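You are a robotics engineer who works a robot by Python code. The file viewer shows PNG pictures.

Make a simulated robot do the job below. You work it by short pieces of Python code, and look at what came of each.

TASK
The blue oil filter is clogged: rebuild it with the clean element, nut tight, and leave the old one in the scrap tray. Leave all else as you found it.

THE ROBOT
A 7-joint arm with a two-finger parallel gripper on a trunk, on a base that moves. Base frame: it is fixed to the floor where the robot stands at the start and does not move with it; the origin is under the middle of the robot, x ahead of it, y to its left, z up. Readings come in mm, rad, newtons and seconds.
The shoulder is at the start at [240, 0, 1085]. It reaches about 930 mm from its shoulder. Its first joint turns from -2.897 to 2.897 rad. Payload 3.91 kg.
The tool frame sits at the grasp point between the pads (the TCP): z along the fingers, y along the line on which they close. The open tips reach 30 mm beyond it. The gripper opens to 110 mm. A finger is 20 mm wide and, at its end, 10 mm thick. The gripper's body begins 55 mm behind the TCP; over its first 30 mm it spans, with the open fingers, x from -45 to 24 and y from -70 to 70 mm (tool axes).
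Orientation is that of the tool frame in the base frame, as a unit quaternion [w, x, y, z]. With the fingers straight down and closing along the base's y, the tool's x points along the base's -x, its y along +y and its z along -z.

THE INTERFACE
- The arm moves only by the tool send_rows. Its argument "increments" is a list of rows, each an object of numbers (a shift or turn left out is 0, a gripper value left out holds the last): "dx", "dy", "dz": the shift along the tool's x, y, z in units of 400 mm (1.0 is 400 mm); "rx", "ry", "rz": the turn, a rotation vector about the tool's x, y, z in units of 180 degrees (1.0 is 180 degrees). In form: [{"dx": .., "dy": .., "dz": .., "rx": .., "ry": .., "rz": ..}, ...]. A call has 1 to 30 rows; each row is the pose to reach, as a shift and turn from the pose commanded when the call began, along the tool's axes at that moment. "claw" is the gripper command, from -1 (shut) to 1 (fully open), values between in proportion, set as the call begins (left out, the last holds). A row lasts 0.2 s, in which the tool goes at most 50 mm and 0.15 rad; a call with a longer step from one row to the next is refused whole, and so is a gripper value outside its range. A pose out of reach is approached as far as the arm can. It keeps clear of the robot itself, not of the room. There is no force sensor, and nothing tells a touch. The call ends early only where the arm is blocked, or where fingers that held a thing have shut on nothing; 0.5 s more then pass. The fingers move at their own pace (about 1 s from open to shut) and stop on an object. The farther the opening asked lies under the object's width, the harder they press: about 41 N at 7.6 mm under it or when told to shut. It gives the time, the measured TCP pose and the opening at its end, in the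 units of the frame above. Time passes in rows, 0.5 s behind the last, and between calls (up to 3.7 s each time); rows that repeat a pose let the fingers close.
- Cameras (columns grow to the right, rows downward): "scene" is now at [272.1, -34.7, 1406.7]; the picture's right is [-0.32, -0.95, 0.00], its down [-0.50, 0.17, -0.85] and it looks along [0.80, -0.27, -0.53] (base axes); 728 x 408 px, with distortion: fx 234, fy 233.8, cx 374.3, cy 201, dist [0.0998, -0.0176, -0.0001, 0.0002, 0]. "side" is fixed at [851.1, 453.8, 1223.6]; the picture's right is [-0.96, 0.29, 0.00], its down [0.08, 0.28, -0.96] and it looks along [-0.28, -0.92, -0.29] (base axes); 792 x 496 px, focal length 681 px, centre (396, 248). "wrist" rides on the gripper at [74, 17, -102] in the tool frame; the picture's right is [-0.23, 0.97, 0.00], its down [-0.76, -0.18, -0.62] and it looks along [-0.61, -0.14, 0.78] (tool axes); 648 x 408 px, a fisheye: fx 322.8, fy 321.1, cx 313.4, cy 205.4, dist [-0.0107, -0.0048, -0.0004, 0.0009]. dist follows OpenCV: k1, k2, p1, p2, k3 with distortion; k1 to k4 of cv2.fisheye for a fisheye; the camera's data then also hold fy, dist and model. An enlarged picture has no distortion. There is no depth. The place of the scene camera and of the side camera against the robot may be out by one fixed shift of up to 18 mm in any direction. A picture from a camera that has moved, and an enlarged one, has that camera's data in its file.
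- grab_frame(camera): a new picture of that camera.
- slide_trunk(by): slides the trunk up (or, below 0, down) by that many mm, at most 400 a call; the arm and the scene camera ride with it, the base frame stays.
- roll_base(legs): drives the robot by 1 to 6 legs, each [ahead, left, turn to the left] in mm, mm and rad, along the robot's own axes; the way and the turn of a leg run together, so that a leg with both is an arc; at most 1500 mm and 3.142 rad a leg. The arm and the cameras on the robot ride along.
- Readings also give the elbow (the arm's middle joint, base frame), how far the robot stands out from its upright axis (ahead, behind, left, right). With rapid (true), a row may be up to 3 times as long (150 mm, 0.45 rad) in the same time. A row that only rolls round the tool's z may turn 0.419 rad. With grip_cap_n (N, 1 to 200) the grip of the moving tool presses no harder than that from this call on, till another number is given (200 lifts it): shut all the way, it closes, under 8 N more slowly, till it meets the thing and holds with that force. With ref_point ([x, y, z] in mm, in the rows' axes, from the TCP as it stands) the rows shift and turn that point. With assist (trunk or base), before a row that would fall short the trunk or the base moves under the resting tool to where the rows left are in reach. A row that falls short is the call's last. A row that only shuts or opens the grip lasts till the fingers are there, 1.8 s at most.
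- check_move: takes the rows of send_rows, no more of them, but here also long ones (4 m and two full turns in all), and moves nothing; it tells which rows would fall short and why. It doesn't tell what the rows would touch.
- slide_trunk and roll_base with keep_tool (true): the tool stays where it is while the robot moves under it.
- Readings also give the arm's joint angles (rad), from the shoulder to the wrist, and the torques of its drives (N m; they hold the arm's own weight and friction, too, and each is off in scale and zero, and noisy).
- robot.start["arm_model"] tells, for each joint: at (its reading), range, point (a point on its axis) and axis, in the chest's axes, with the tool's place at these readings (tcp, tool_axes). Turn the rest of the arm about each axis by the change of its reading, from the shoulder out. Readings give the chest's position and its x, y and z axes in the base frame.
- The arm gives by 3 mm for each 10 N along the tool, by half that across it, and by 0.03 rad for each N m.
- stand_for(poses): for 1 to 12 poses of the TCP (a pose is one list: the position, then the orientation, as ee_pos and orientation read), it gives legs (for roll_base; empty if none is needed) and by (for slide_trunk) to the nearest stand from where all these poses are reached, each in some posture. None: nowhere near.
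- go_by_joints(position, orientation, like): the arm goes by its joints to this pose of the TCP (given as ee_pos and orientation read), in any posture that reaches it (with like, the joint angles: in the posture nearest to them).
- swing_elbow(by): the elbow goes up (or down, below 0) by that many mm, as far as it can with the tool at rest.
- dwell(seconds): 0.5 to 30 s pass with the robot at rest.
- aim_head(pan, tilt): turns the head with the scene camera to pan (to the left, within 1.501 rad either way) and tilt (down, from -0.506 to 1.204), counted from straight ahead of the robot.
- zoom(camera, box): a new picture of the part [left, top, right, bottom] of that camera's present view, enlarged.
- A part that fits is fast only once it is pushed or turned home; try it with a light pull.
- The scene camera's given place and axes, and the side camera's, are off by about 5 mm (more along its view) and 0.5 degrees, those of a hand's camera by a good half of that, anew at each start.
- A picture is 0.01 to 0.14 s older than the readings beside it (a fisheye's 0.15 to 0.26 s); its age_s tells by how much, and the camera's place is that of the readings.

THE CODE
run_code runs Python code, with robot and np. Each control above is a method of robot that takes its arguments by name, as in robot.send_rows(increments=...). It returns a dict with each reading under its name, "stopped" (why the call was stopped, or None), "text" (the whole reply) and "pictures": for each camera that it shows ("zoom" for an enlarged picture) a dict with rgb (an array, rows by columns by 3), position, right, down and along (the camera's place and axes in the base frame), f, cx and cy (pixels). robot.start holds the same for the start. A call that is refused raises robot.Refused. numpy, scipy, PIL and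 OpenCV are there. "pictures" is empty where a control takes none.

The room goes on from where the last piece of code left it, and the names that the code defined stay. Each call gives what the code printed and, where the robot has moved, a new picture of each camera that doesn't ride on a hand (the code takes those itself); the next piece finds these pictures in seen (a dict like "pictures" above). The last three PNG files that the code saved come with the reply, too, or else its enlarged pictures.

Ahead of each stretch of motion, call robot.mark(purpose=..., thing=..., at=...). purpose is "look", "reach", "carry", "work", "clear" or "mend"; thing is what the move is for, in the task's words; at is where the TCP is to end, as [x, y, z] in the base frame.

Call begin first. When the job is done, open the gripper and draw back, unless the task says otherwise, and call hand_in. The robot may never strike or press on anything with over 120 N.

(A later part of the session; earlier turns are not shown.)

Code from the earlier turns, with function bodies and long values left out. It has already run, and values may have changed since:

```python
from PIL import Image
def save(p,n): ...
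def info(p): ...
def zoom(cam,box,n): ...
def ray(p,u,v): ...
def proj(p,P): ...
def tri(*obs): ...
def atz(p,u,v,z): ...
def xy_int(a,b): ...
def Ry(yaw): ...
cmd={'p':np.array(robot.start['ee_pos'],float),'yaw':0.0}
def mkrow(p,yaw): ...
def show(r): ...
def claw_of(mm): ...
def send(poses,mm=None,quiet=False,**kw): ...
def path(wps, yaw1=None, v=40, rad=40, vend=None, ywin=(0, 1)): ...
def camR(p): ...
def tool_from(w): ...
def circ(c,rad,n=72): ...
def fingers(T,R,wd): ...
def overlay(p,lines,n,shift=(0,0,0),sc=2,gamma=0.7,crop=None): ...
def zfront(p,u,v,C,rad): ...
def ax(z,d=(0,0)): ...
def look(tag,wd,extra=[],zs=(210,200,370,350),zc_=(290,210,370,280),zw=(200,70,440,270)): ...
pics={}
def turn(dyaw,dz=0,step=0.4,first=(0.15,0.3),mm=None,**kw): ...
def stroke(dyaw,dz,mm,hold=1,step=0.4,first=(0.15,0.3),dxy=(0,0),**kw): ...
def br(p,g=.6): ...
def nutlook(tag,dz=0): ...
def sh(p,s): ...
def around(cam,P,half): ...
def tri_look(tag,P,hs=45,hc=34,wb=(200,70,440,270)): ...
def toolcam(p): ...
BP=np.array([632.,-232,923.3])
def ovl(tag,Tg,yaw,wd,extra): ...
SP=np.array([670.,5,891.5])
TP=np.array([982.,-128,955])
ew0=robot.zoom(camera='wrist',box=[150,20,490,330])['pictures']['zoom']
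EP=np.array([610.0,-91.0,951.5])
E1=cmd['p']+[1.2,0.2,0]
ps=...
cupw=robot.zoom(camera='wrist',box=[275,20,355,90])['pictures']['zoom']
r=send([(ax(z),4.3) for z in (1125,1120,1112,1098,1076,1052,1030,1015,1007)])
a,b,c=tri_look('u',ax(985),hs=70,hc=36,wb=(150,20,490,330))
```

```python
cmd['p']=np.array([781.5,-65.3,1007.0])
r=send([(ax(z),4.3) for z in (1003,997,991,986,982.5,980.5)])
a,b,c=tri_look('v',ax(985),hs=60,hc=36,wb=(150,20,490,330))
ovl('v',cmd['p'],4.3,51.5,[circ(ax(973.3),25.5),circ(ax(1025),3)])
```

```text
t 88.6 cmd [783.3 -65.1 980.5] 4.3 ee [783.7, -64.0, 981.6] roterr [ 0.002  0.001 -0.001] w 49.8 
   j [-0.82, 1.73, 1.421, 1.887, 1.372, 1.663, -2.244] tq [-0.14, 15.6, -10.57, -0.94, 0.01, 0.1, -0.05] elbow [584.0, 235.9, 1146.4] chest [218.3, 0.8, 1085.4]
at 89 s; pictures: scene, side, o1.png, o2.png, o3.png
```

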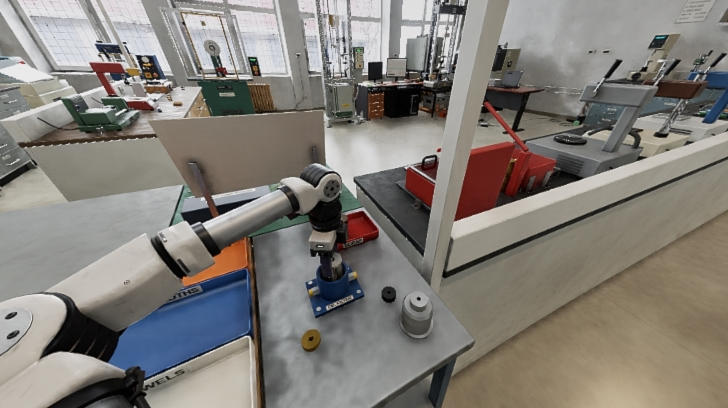

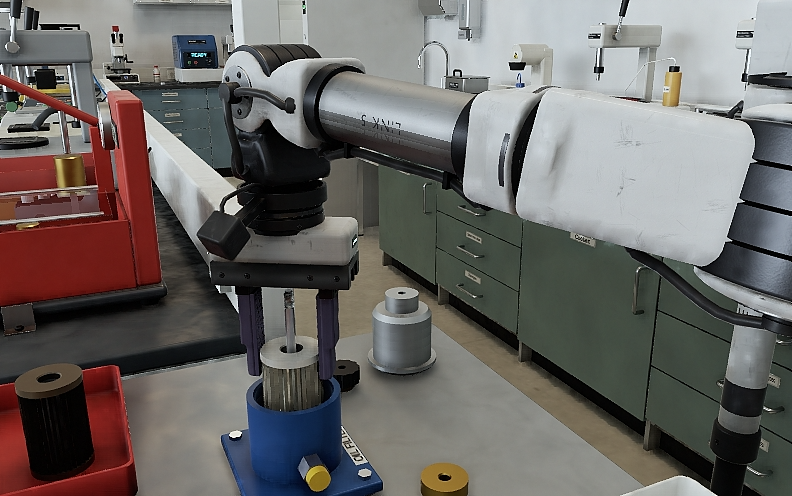

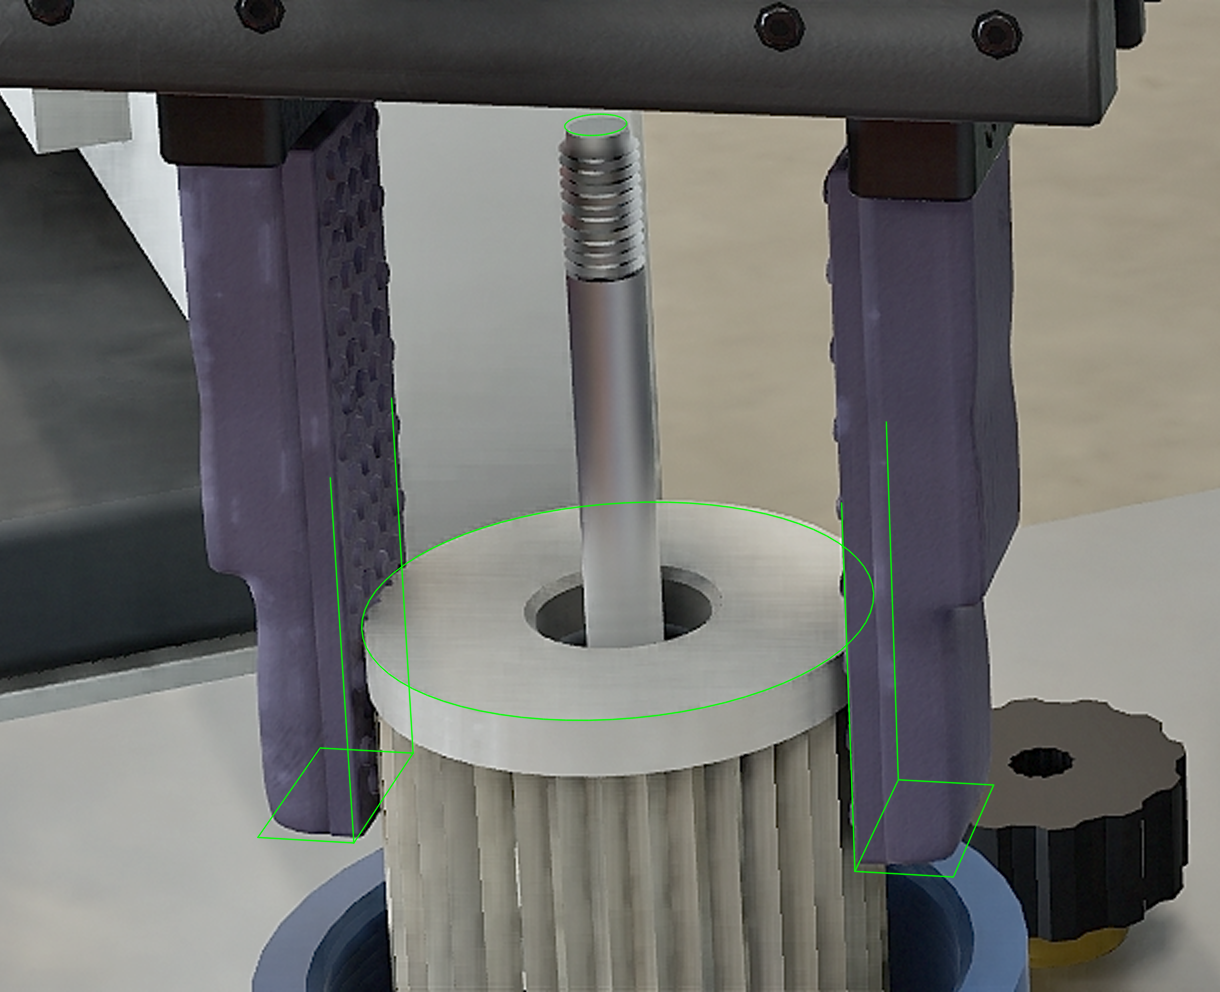

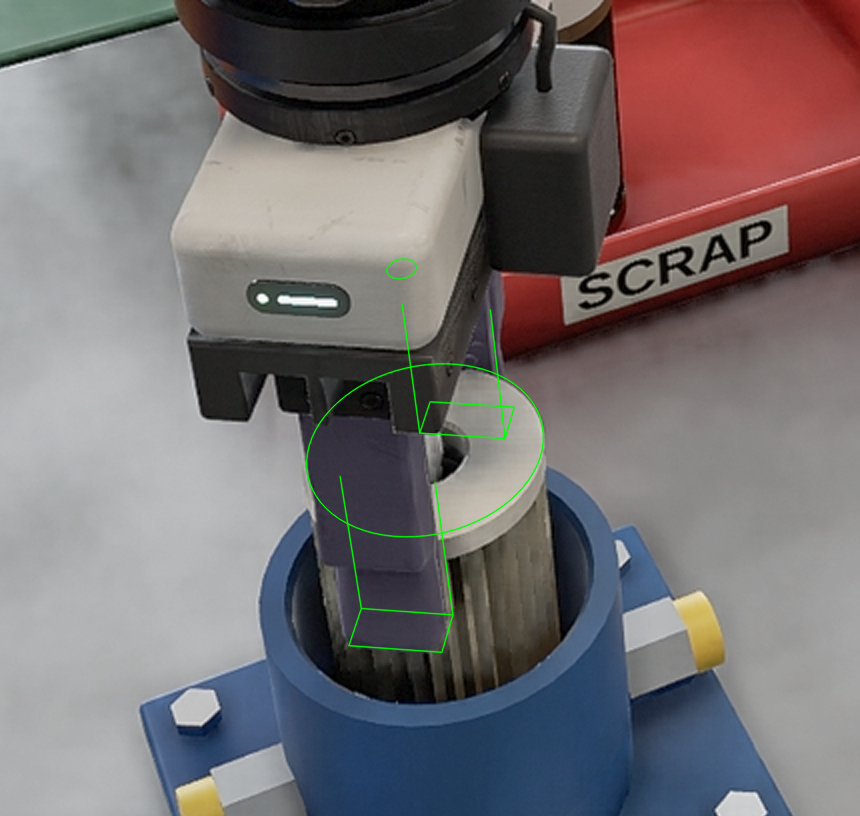

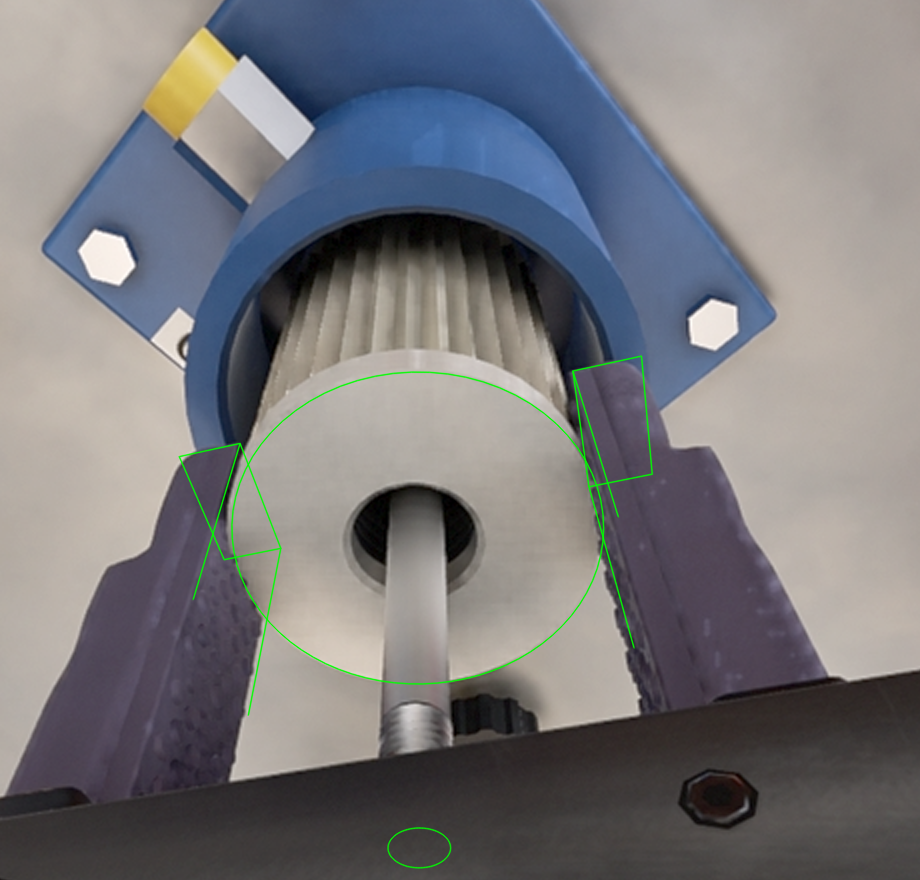

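```python
robot.mark(purpose='clear',thing='clean element',at=list(cmd['p']))
r=send([(cmd['p'].copy(),cmd['yaw'])],mm=63)
robot.mark(purpose='reach',thing='brass spacer of the blue oil filter',at=[669.6,4.4,892.5])
ps=path([ax(1078),[669.6,4.4,1078],[669.6,4.4,892.5]],v=40,rad=[45,55],vend=3);print(len(ps))
r=send(ps)
a,b,c=tri_look('w',SP-[0,0,25],hs=60,hc=40,wb=(150,20,490,330))
Image.fromarray(np.hstack([br(pics['o'][2],.7),br(c,.7)])).save('o3.png')
```

```text
t 89.4 cmd [783.3 -65.1 980.5] 4.3 ee [783.8, -63.5, 981.6] roterr [ 0.002  0.001 -0.001] w 62.9 
   j [-0.82, 1.73, 1.421, 1.887, 1.372, 1.663, -2.243] tq [0.35, 15.79, -10.4, -1.07, 0.02, 0.05, -0.02] elbow [583.9, 238.1, 1148.2] chest [218.2, 0.8, 1085.4]
13
t 92.3 cmd [669.6   4.4 892.5] 4.3 ee [670.4, 7.2, 893.7] roterr [ 0.002  0.001 -0.001] w 62.9 
   j [-1.176, 1.648, 1.564, 2.321, 1.508, 1.525, -2.299] tq [-0.28, 12.81, -9.63, -0.26, 0.0, -0.02, 0.01] elbow [488.9, 317.4, 1111.5] chest [218.2, 0.9, 1085.0]
at 92 s; pictures: scene, side, o1.png, o2.png, o3.png
```

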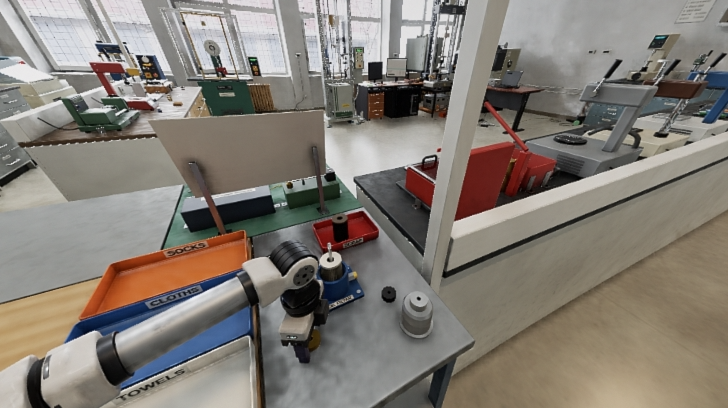

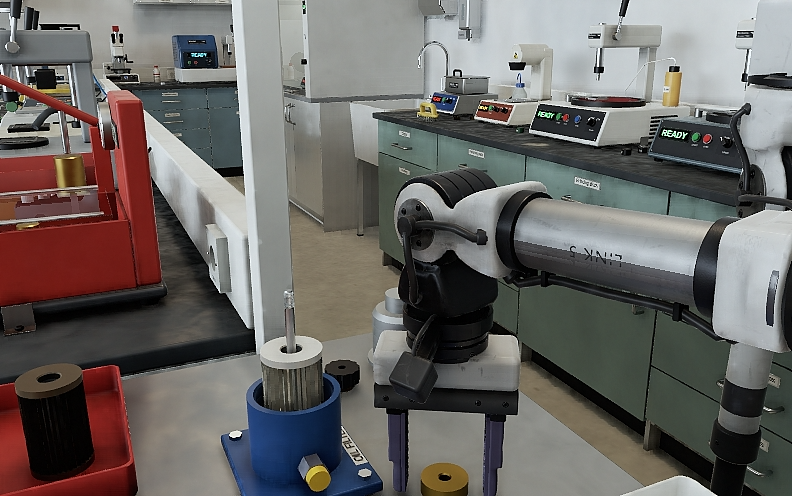

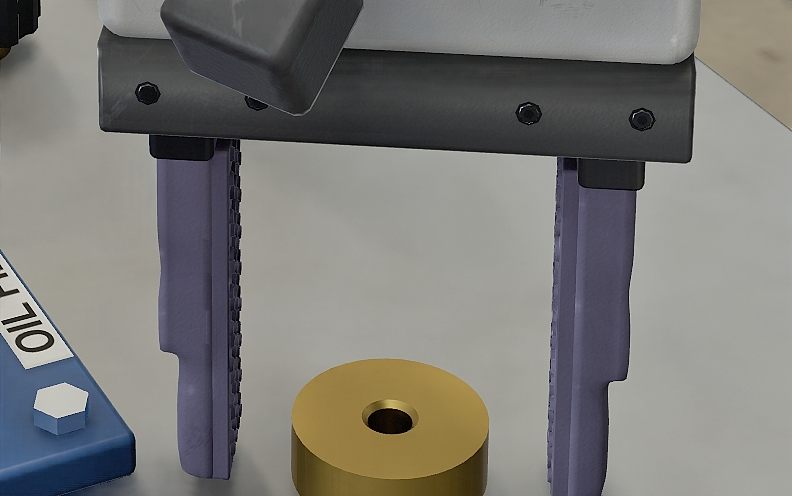

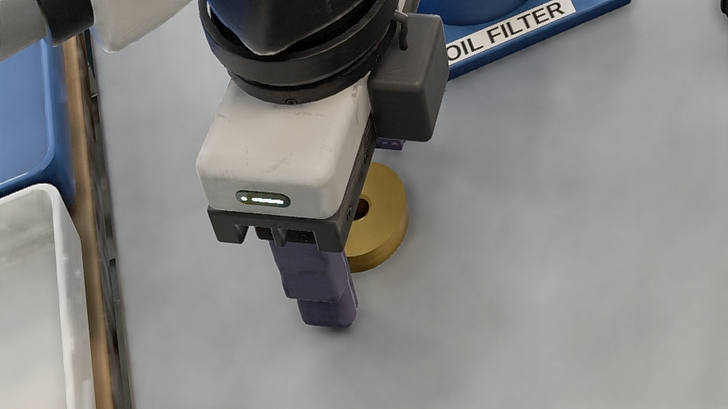

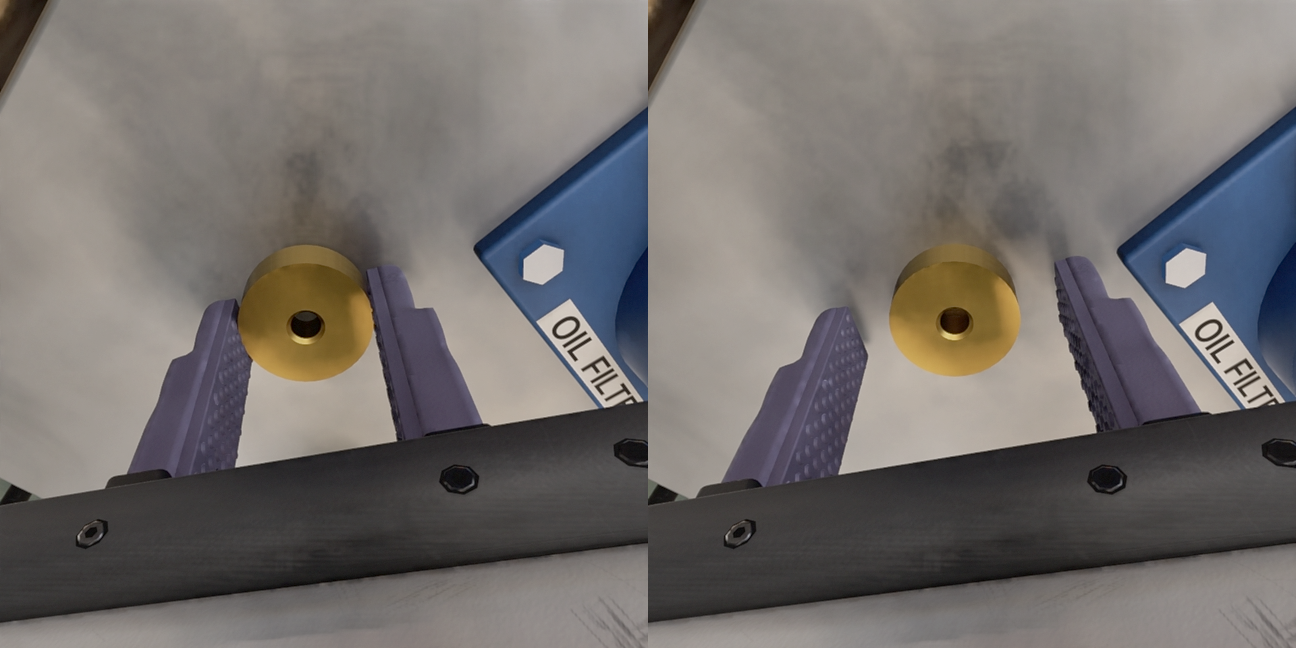

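```python
robot.mark(purpose='carry',thing='brass spacer of the blue oil filter',at=list(ax(1006)))
S1=cmd['p']+[0,-0.8,-1.2]
r=send([(S1,4.3)]*3,mm=0,grip_cap_n=200)
if 35<r['gripper_width']<42:
    ps=path([[S1[0],S1[1],1090],ax(1090),ax(1065)],v=38,rad=[80,22],vend=2.5);print(len(ps))
    r=send(ps)
a,b,c=tri_look('x',ax(1030),hs=42,hc=34,wb=(150,20,490,330))
ovl('x',cmd['p'],4.3,39.5,[circ(cmd['p']-[0,0,20.5],20),circ(cmd['p']-[0,0,33],20),circ(ax(1025),3),circ(ax(973.3),25.5)])
```

```text
t 93.7 cmd [669.6   3.6 891.3] 4.3 ee [671.6, 4.9, 892.5] roterr [ 0.002  0.001 -0.001] w 39.3 
   j [-1.173, 1.648, 1.566, 2.32, 1.51, 1.524, -2.3] tq [0.22, 12.98, -9.73, -0.51, 0.0, 0.05, 0.02] elbow [489.7, 319.5, 1112.9] chest [218.3, 0.8, 1084.9]
12
t 96.5 cmd [ 783.3  -65.1 1065. ] 4.3 ee [781.7, -62.2, 1067.0] roterr [ 0.002  0.001 -0.001] w 39.3 
   j [-0.82, 1.897, 1.337, 1.791, 1.196, 1.717, -2.194] tq [-0.3, 15.02, -10.61, -1.84, 0.01, -0.01, 0.02] elbow [573.3, 225.4, 1209.9] chest [218.3, 0.9, 1085.0]
at 97 s; pictures: scene, side, o1.png, o2.png, o3.png
```

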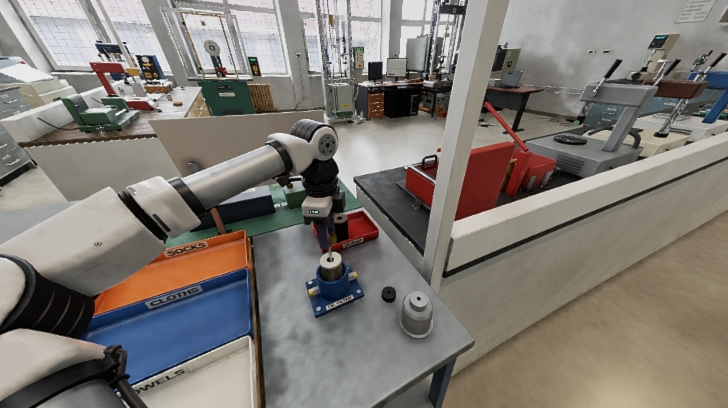

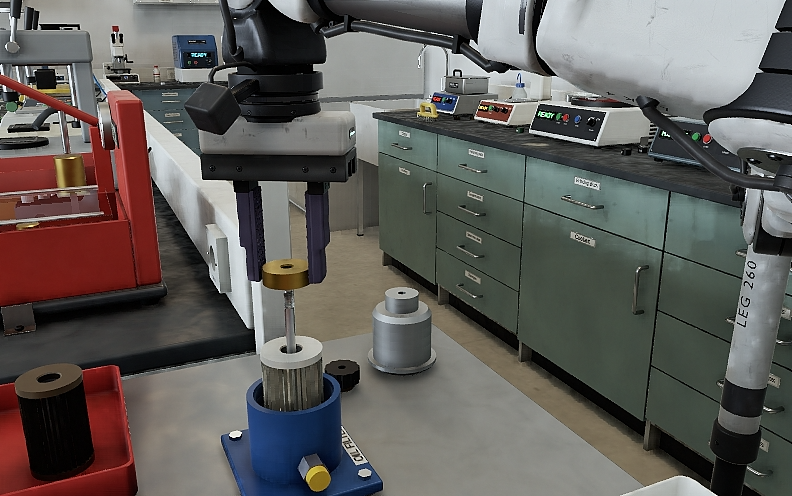

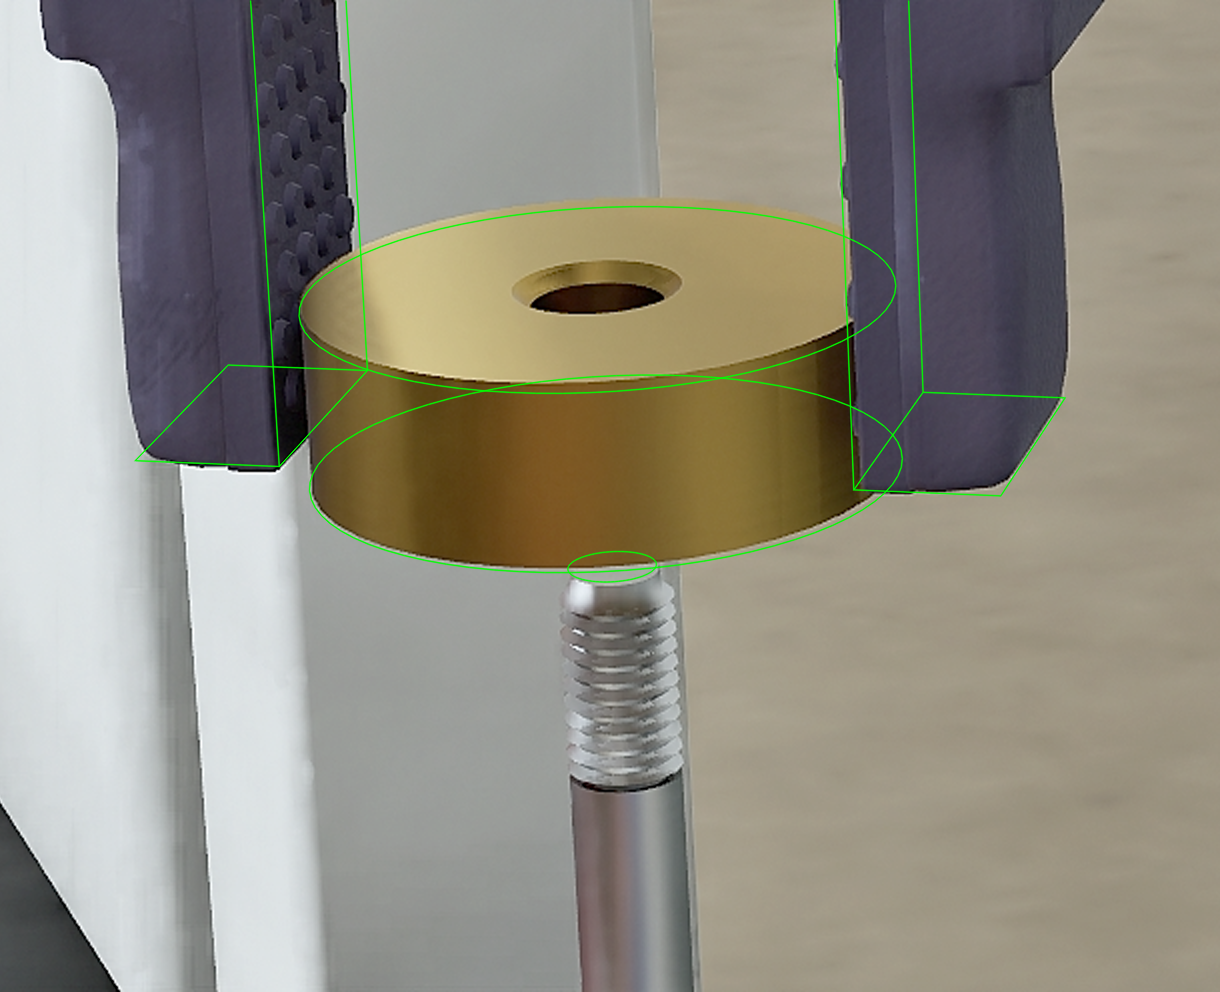

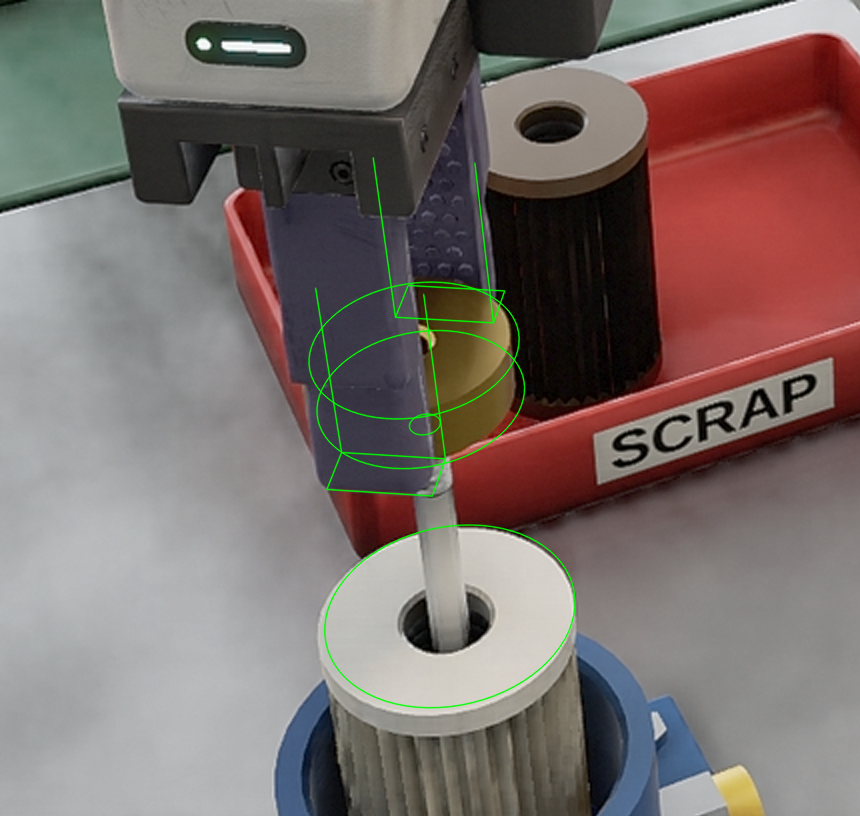

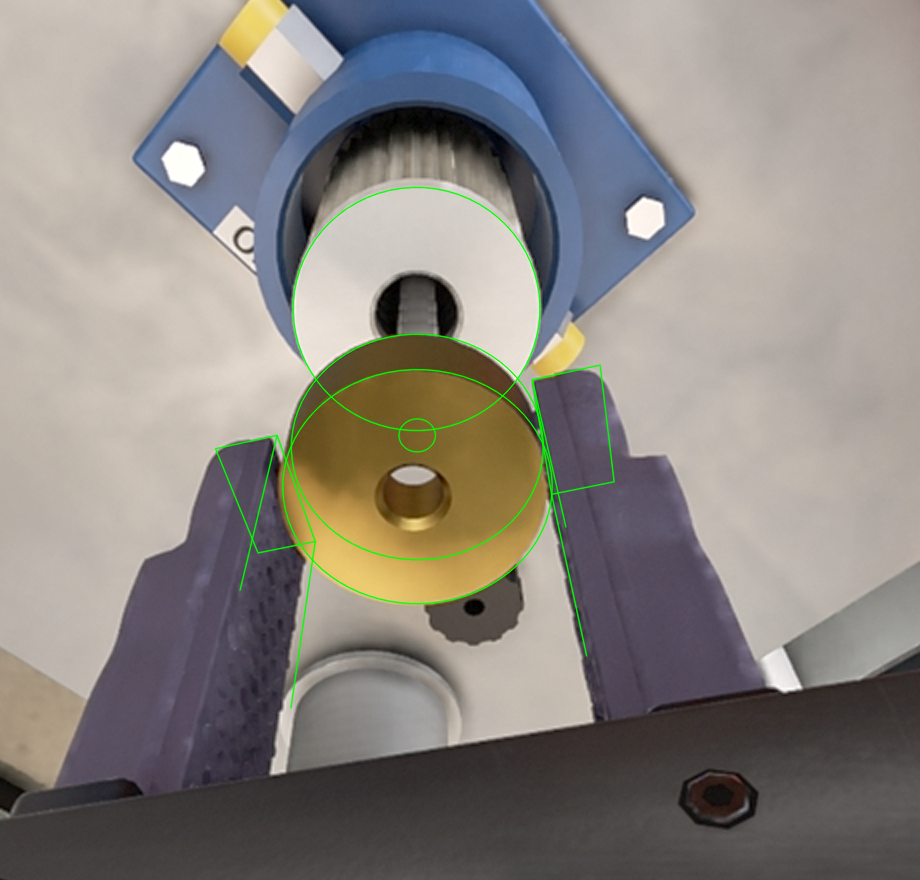

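```python
cmd['p']=np.array([783.3,-64.2,1065.5])
r=send([(ax(z),4.3) for z in (1062.5,1059,1056,1053,1049)])
if r['stopped'] is None and r['ee_pos'][2]<1052.5:
    r=send([(ax(z),4.3) for z in (1044,1035,1024,1014,1008,1005.3)])
a,b,c=tri_look('y',ax(985),hs=60,hc=36,wb=(150,20,490,330))
ovl('y',cmd['p'],4.3,39.5,[circ(ax(985.8),20),circ(ax(973.3),25.5),circ(ax(1025),3)])
```

```text
t 97.8 cmd [ 783.3  -65.1 1049. ] 4.3 ee [783.7, -64.3, 1049.4] roterr [-0.001  0.004 -0.001] w 39.3 
   j [-0.82, 1.878, 1.365, 1.812, 1.218, 1.691, -2.199] tq [-0.23, 15.48, -10.56, -2.51, 0.45, -0.07, -0.02] elbow [575.1, 225.3, 1200.5] chest [218.2, 0.8, 1085.0]
t 99.3 cmd [ 783.3  -65.1 1005.3] 4.3 ee [783.4, -64.9, 1008.6] roterr [-0.001  0.004 -0.001] w 39.3 
   j [-0.824, 1.817, 1.421, 1.862, 1.29, 1.642, -2.222] tq [-0.26, 15.6, -10.55, -1.72, 0.34, -0.02, -0.03] elbow [582.3, 235.5, 1179.5] chest [218.3, 0.8, 1085.8]
at 99 s; pictures: scene, side, o1.png, o2.png, o3.png
```

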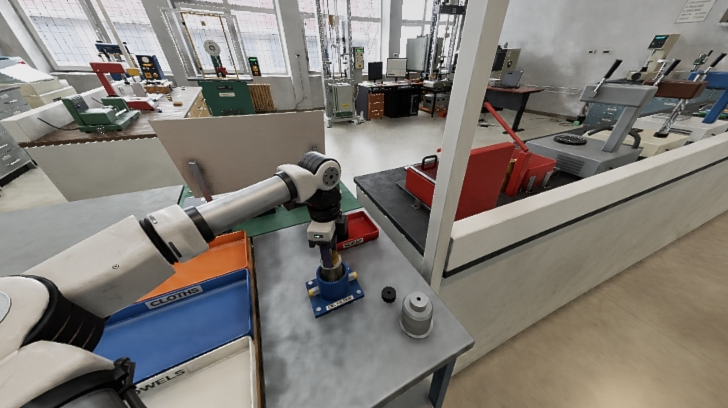

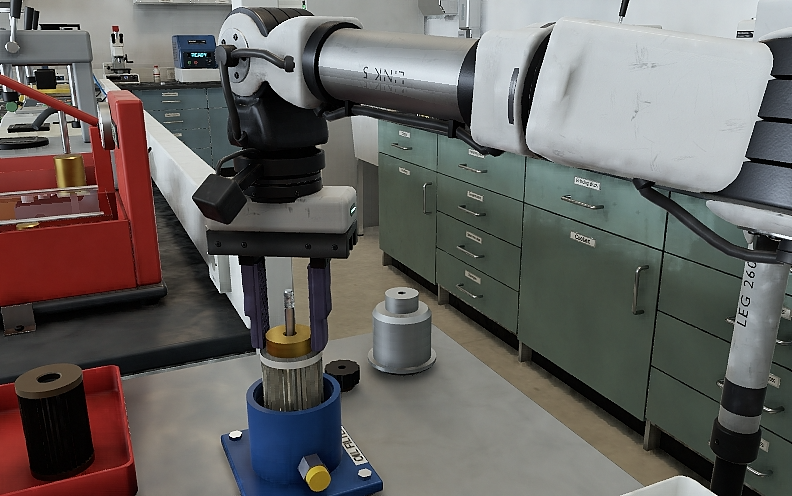

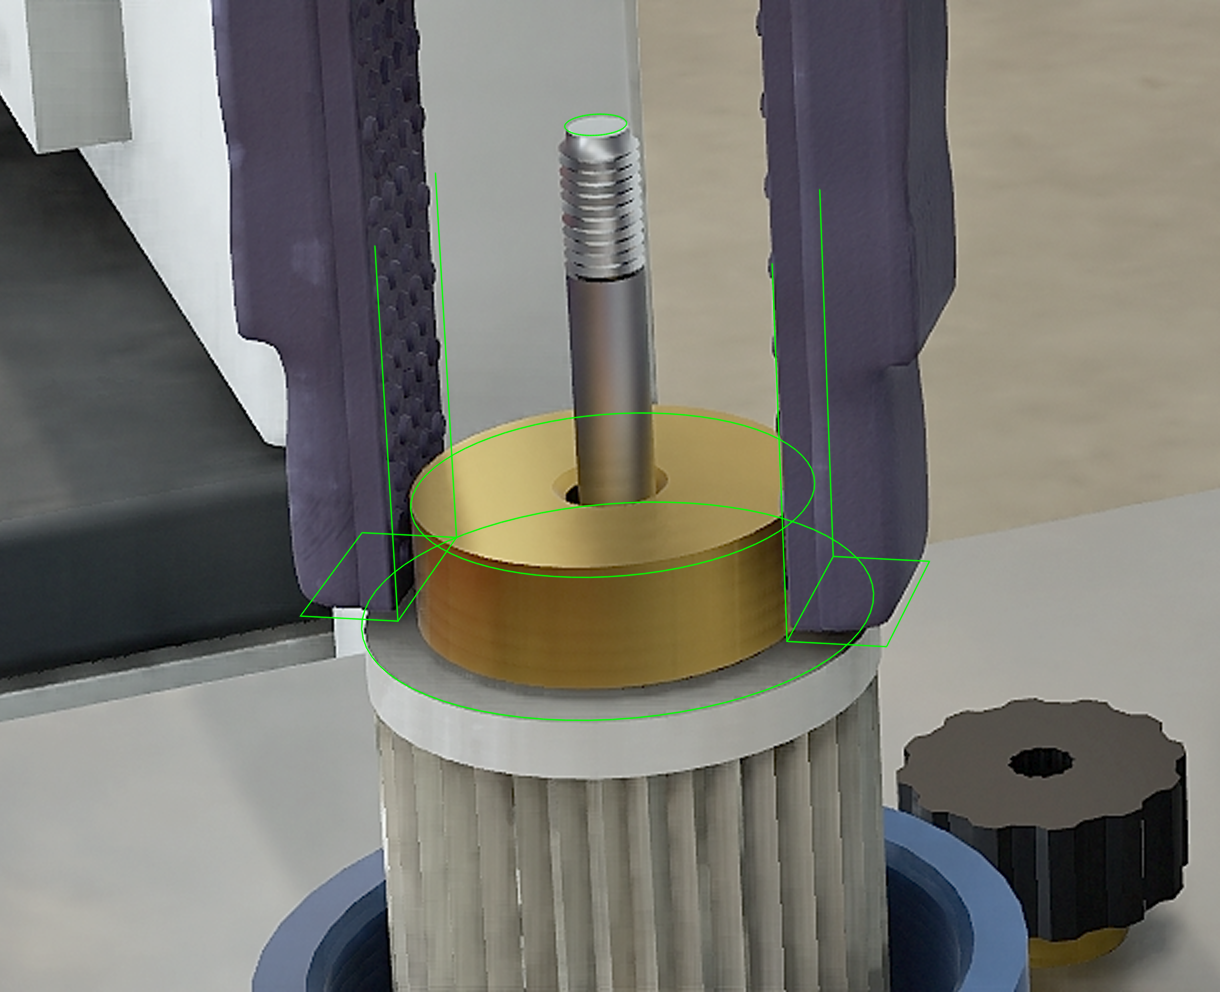

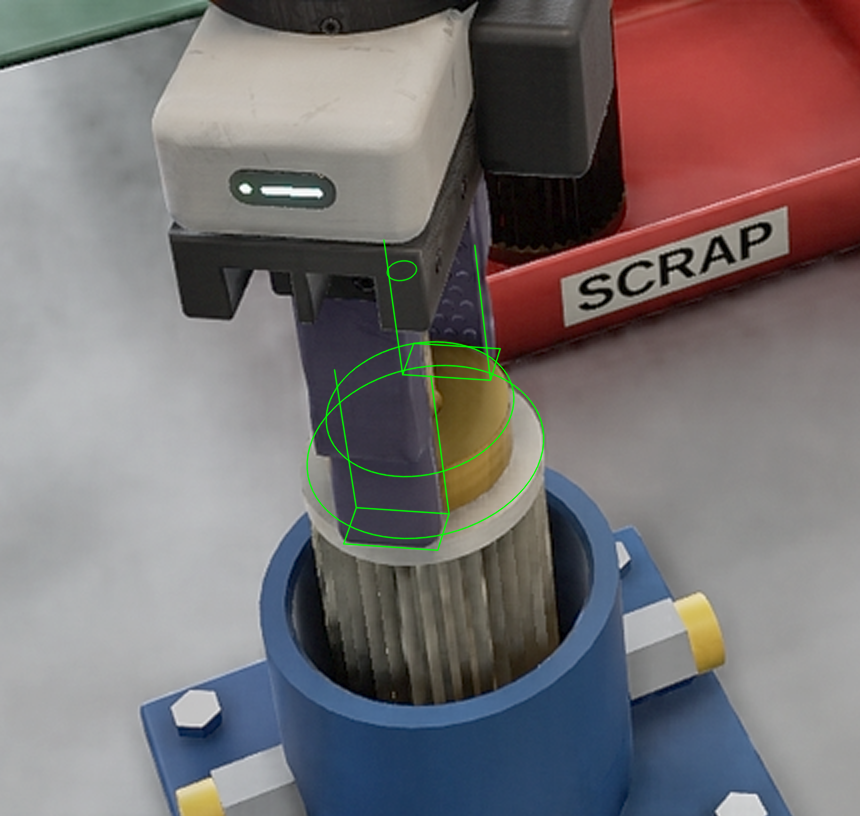

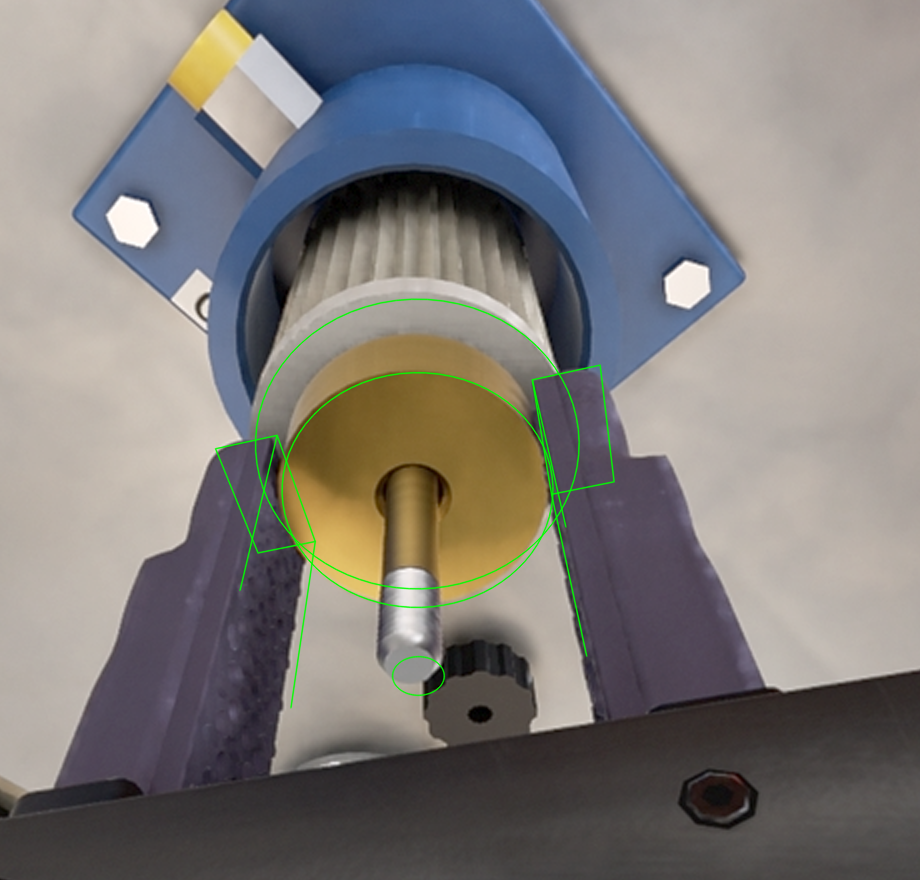

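```python
robot.mark(purpose='clear',thing='brass spacer of the blue oil filter',at=list(cmd['p']))
r=send([(cmd['p'].copy(),cmd['yaw'])],mm=56)
cmd['p']=cmd['p']+[0.4,0.3,0.7]
B1=np.array([632.7,-231.6,923.5])
robot.mark(purpose='reach',thing='bowl of the blue oil filter',at=list(B1))
ps=path([ax(1078),[B1[0],B1[1],1078],B1],yaw1=4.1,v=40,rad=[40,85],vend=4,ywin=(0.15,0.7));print(len(ps))
r=send(ps,mm=88)
a,b,c=tri_look('z',BP-[0,0,30],hs=60,hc=40,wb=(150,20,490,330))
Image.fromarray(np.hstack([br(pics['k'][2],.7),br(c,.7)])).save('o3.png')
Image.fromarray(np.vstack([br(pics['k'][1],.7),br(b,.7)])).save('o2.png')
k2b=around('side',ax(960),50)
Image.fromarray(np.vstack([br(a,.7),br(k2b,.7)])).save('o1.png')
```

```text
t 100.1 cmd [ 783.3  -65.1 1005.3] 4.3 ee [783.5, -64.8, 1008.6] roterr [ 0.003 -0.001  0.001] w 56.1 
   j [-0.824, 1.817, 1.421, 1.862, 1.29, 1.642, -2.222] tq [0.18, 15.69, -10.46, -1.69, -0.03, 0.05, -0.02] elbow [582.3, 235.5, 1179.5] chest [218.2, 0.9, 1085.9]
14
t 103.4 cmd [ 632.7 -231.6  923.5] 4.1 ee [632.2, -232.4, 924.9] roterr [-0.002 -0.001  0.   ] w 88.1 
   j [-0.473, 1.848, 1.581, 2.192, 1.349, 1.4, -2.655] tq [-0.57, 13.27, -9.66, -1.09, -0.02, 0.05, 0.01] elbow [644.0, 126.3, 1182.2] chest [218.6, 1.0, 1083.5]
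at 103 s; pictures: scene, side, o3.png, o2.png, o1.png
```

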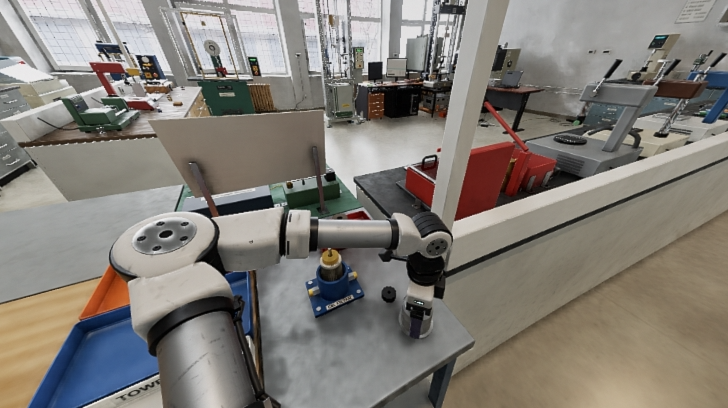

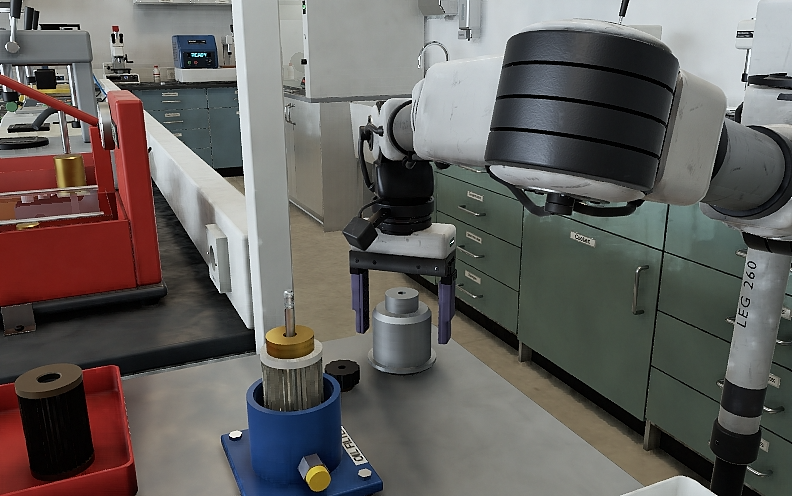

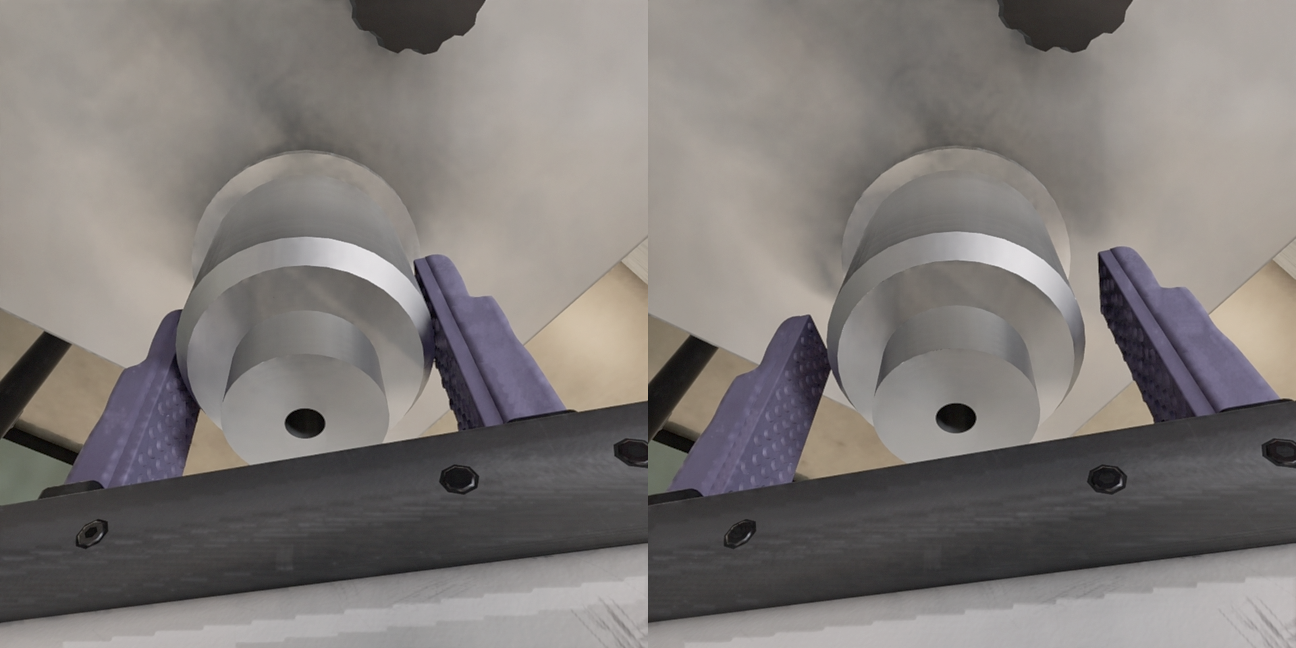

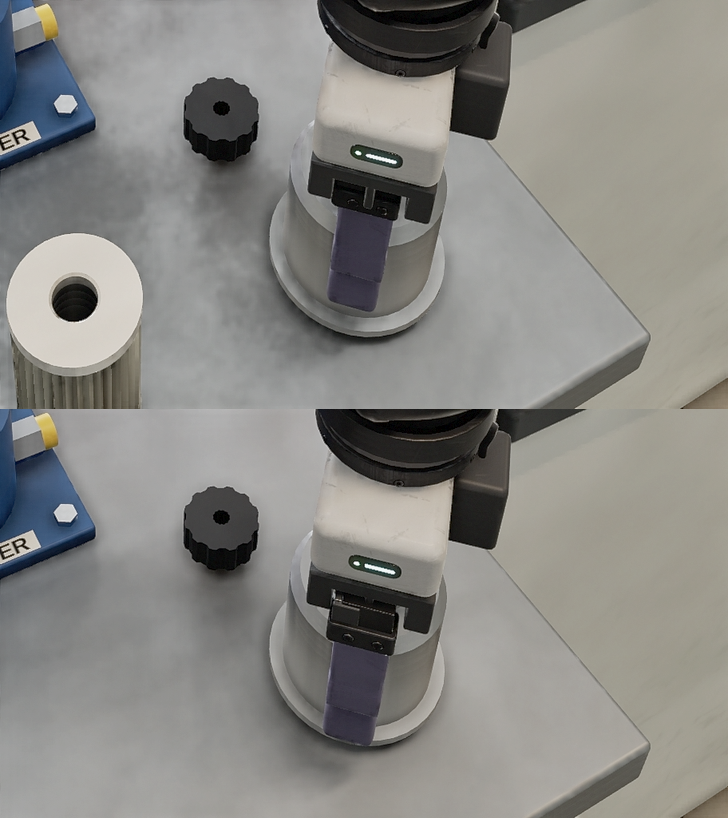

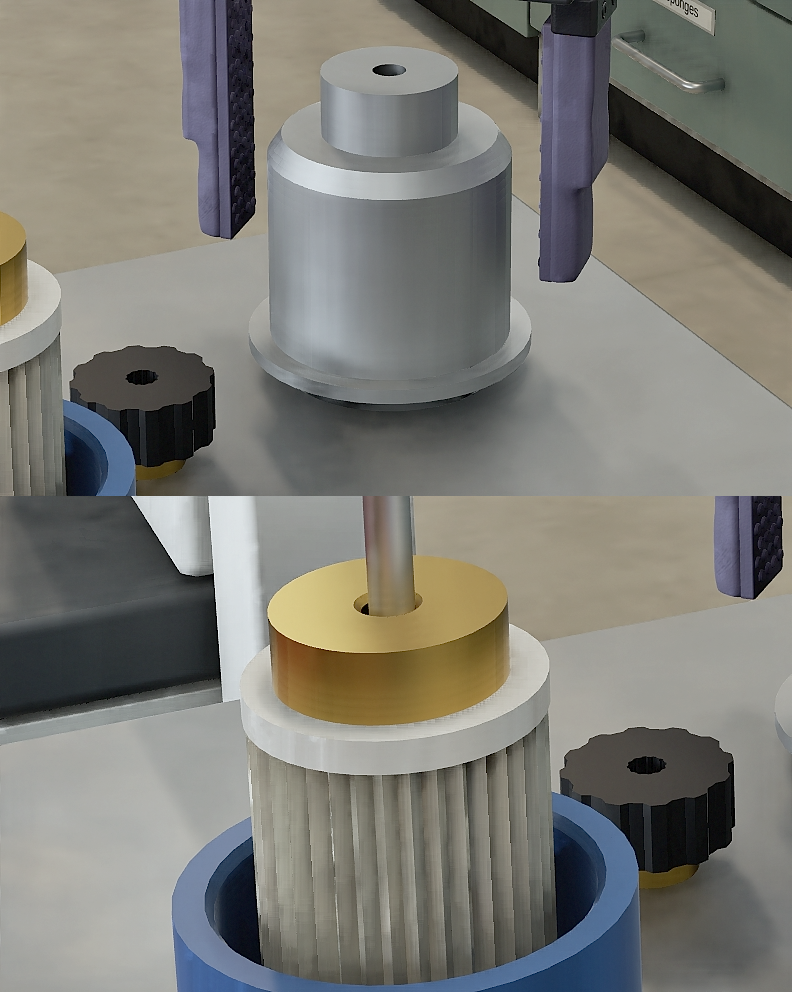

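```python
robot.mark(purpose='carry',thing='bowl of the blue oil filter',at=list(ax(992)))
B2=cmd['p']+[0.7,0.3,-0.2]
r=send([(B2,4.1)]*3,mm=0)
if 62<r['gripper_width']<70:
    ps=path([[B2[0],B2[1],1116],ax(1116),ax(1040)],yaw1=4.3,v=38,rad=[110,22],vend=3,ywin=(0.2,0.7));print(len(ps))
    r=send(ps)
a,b,c=tri_look('A',ax(1010),hs=75,hc=40,wb=(150,20,490,330))
def bowl(T): return [circ(T+[0,0,22],19),circ(T+[0,0,22],4.7),circ(T+[0,0,-1.6],33.7),circ(T+[0,0,-53.7],39.7)]
ovl('A',cmd['p'],4.3,67.3,bowl(cmd['p'])+[circ(ax(933.7),39.7)])
```

```text
t 104.7 cmd [ 633.4 -231.3  923.3] 4.1 ee [632.9, -231.6, 924.3] roterr [-0.002 -0.001  0.   ] w 67.1 
   j [-0.473, 1.848, 1.583, 2.19, 1.351, 1.398, -2.653] tq [0.56, 13.2, -9.33, -1.55, -0.08, 0.16, 0.06] elbow [644.0, 126.3, 1182.2] chest [218.6, 0.9, 1083.5]
15
t 108.2 cmd [ 783.3  -65.1 1040. ] 4.3 ee [783.4, -65.6, 1039.8] roterr [ 0.003  0.002 -0.002] w 67.1 
   j [-0.81, 1.82, 1.342, 1.827, 1.269, 1.724, -2.225] tq [0.07, 16.54, -11.65, -1.79, -0.08, 0.16, 0.0] elbow [583.0, 227.6, 1179.8] chest [218.8, 0.9, 1083.2]
at 108 s; pictures: scene, side, o1.png, o2.png, o3.png
```

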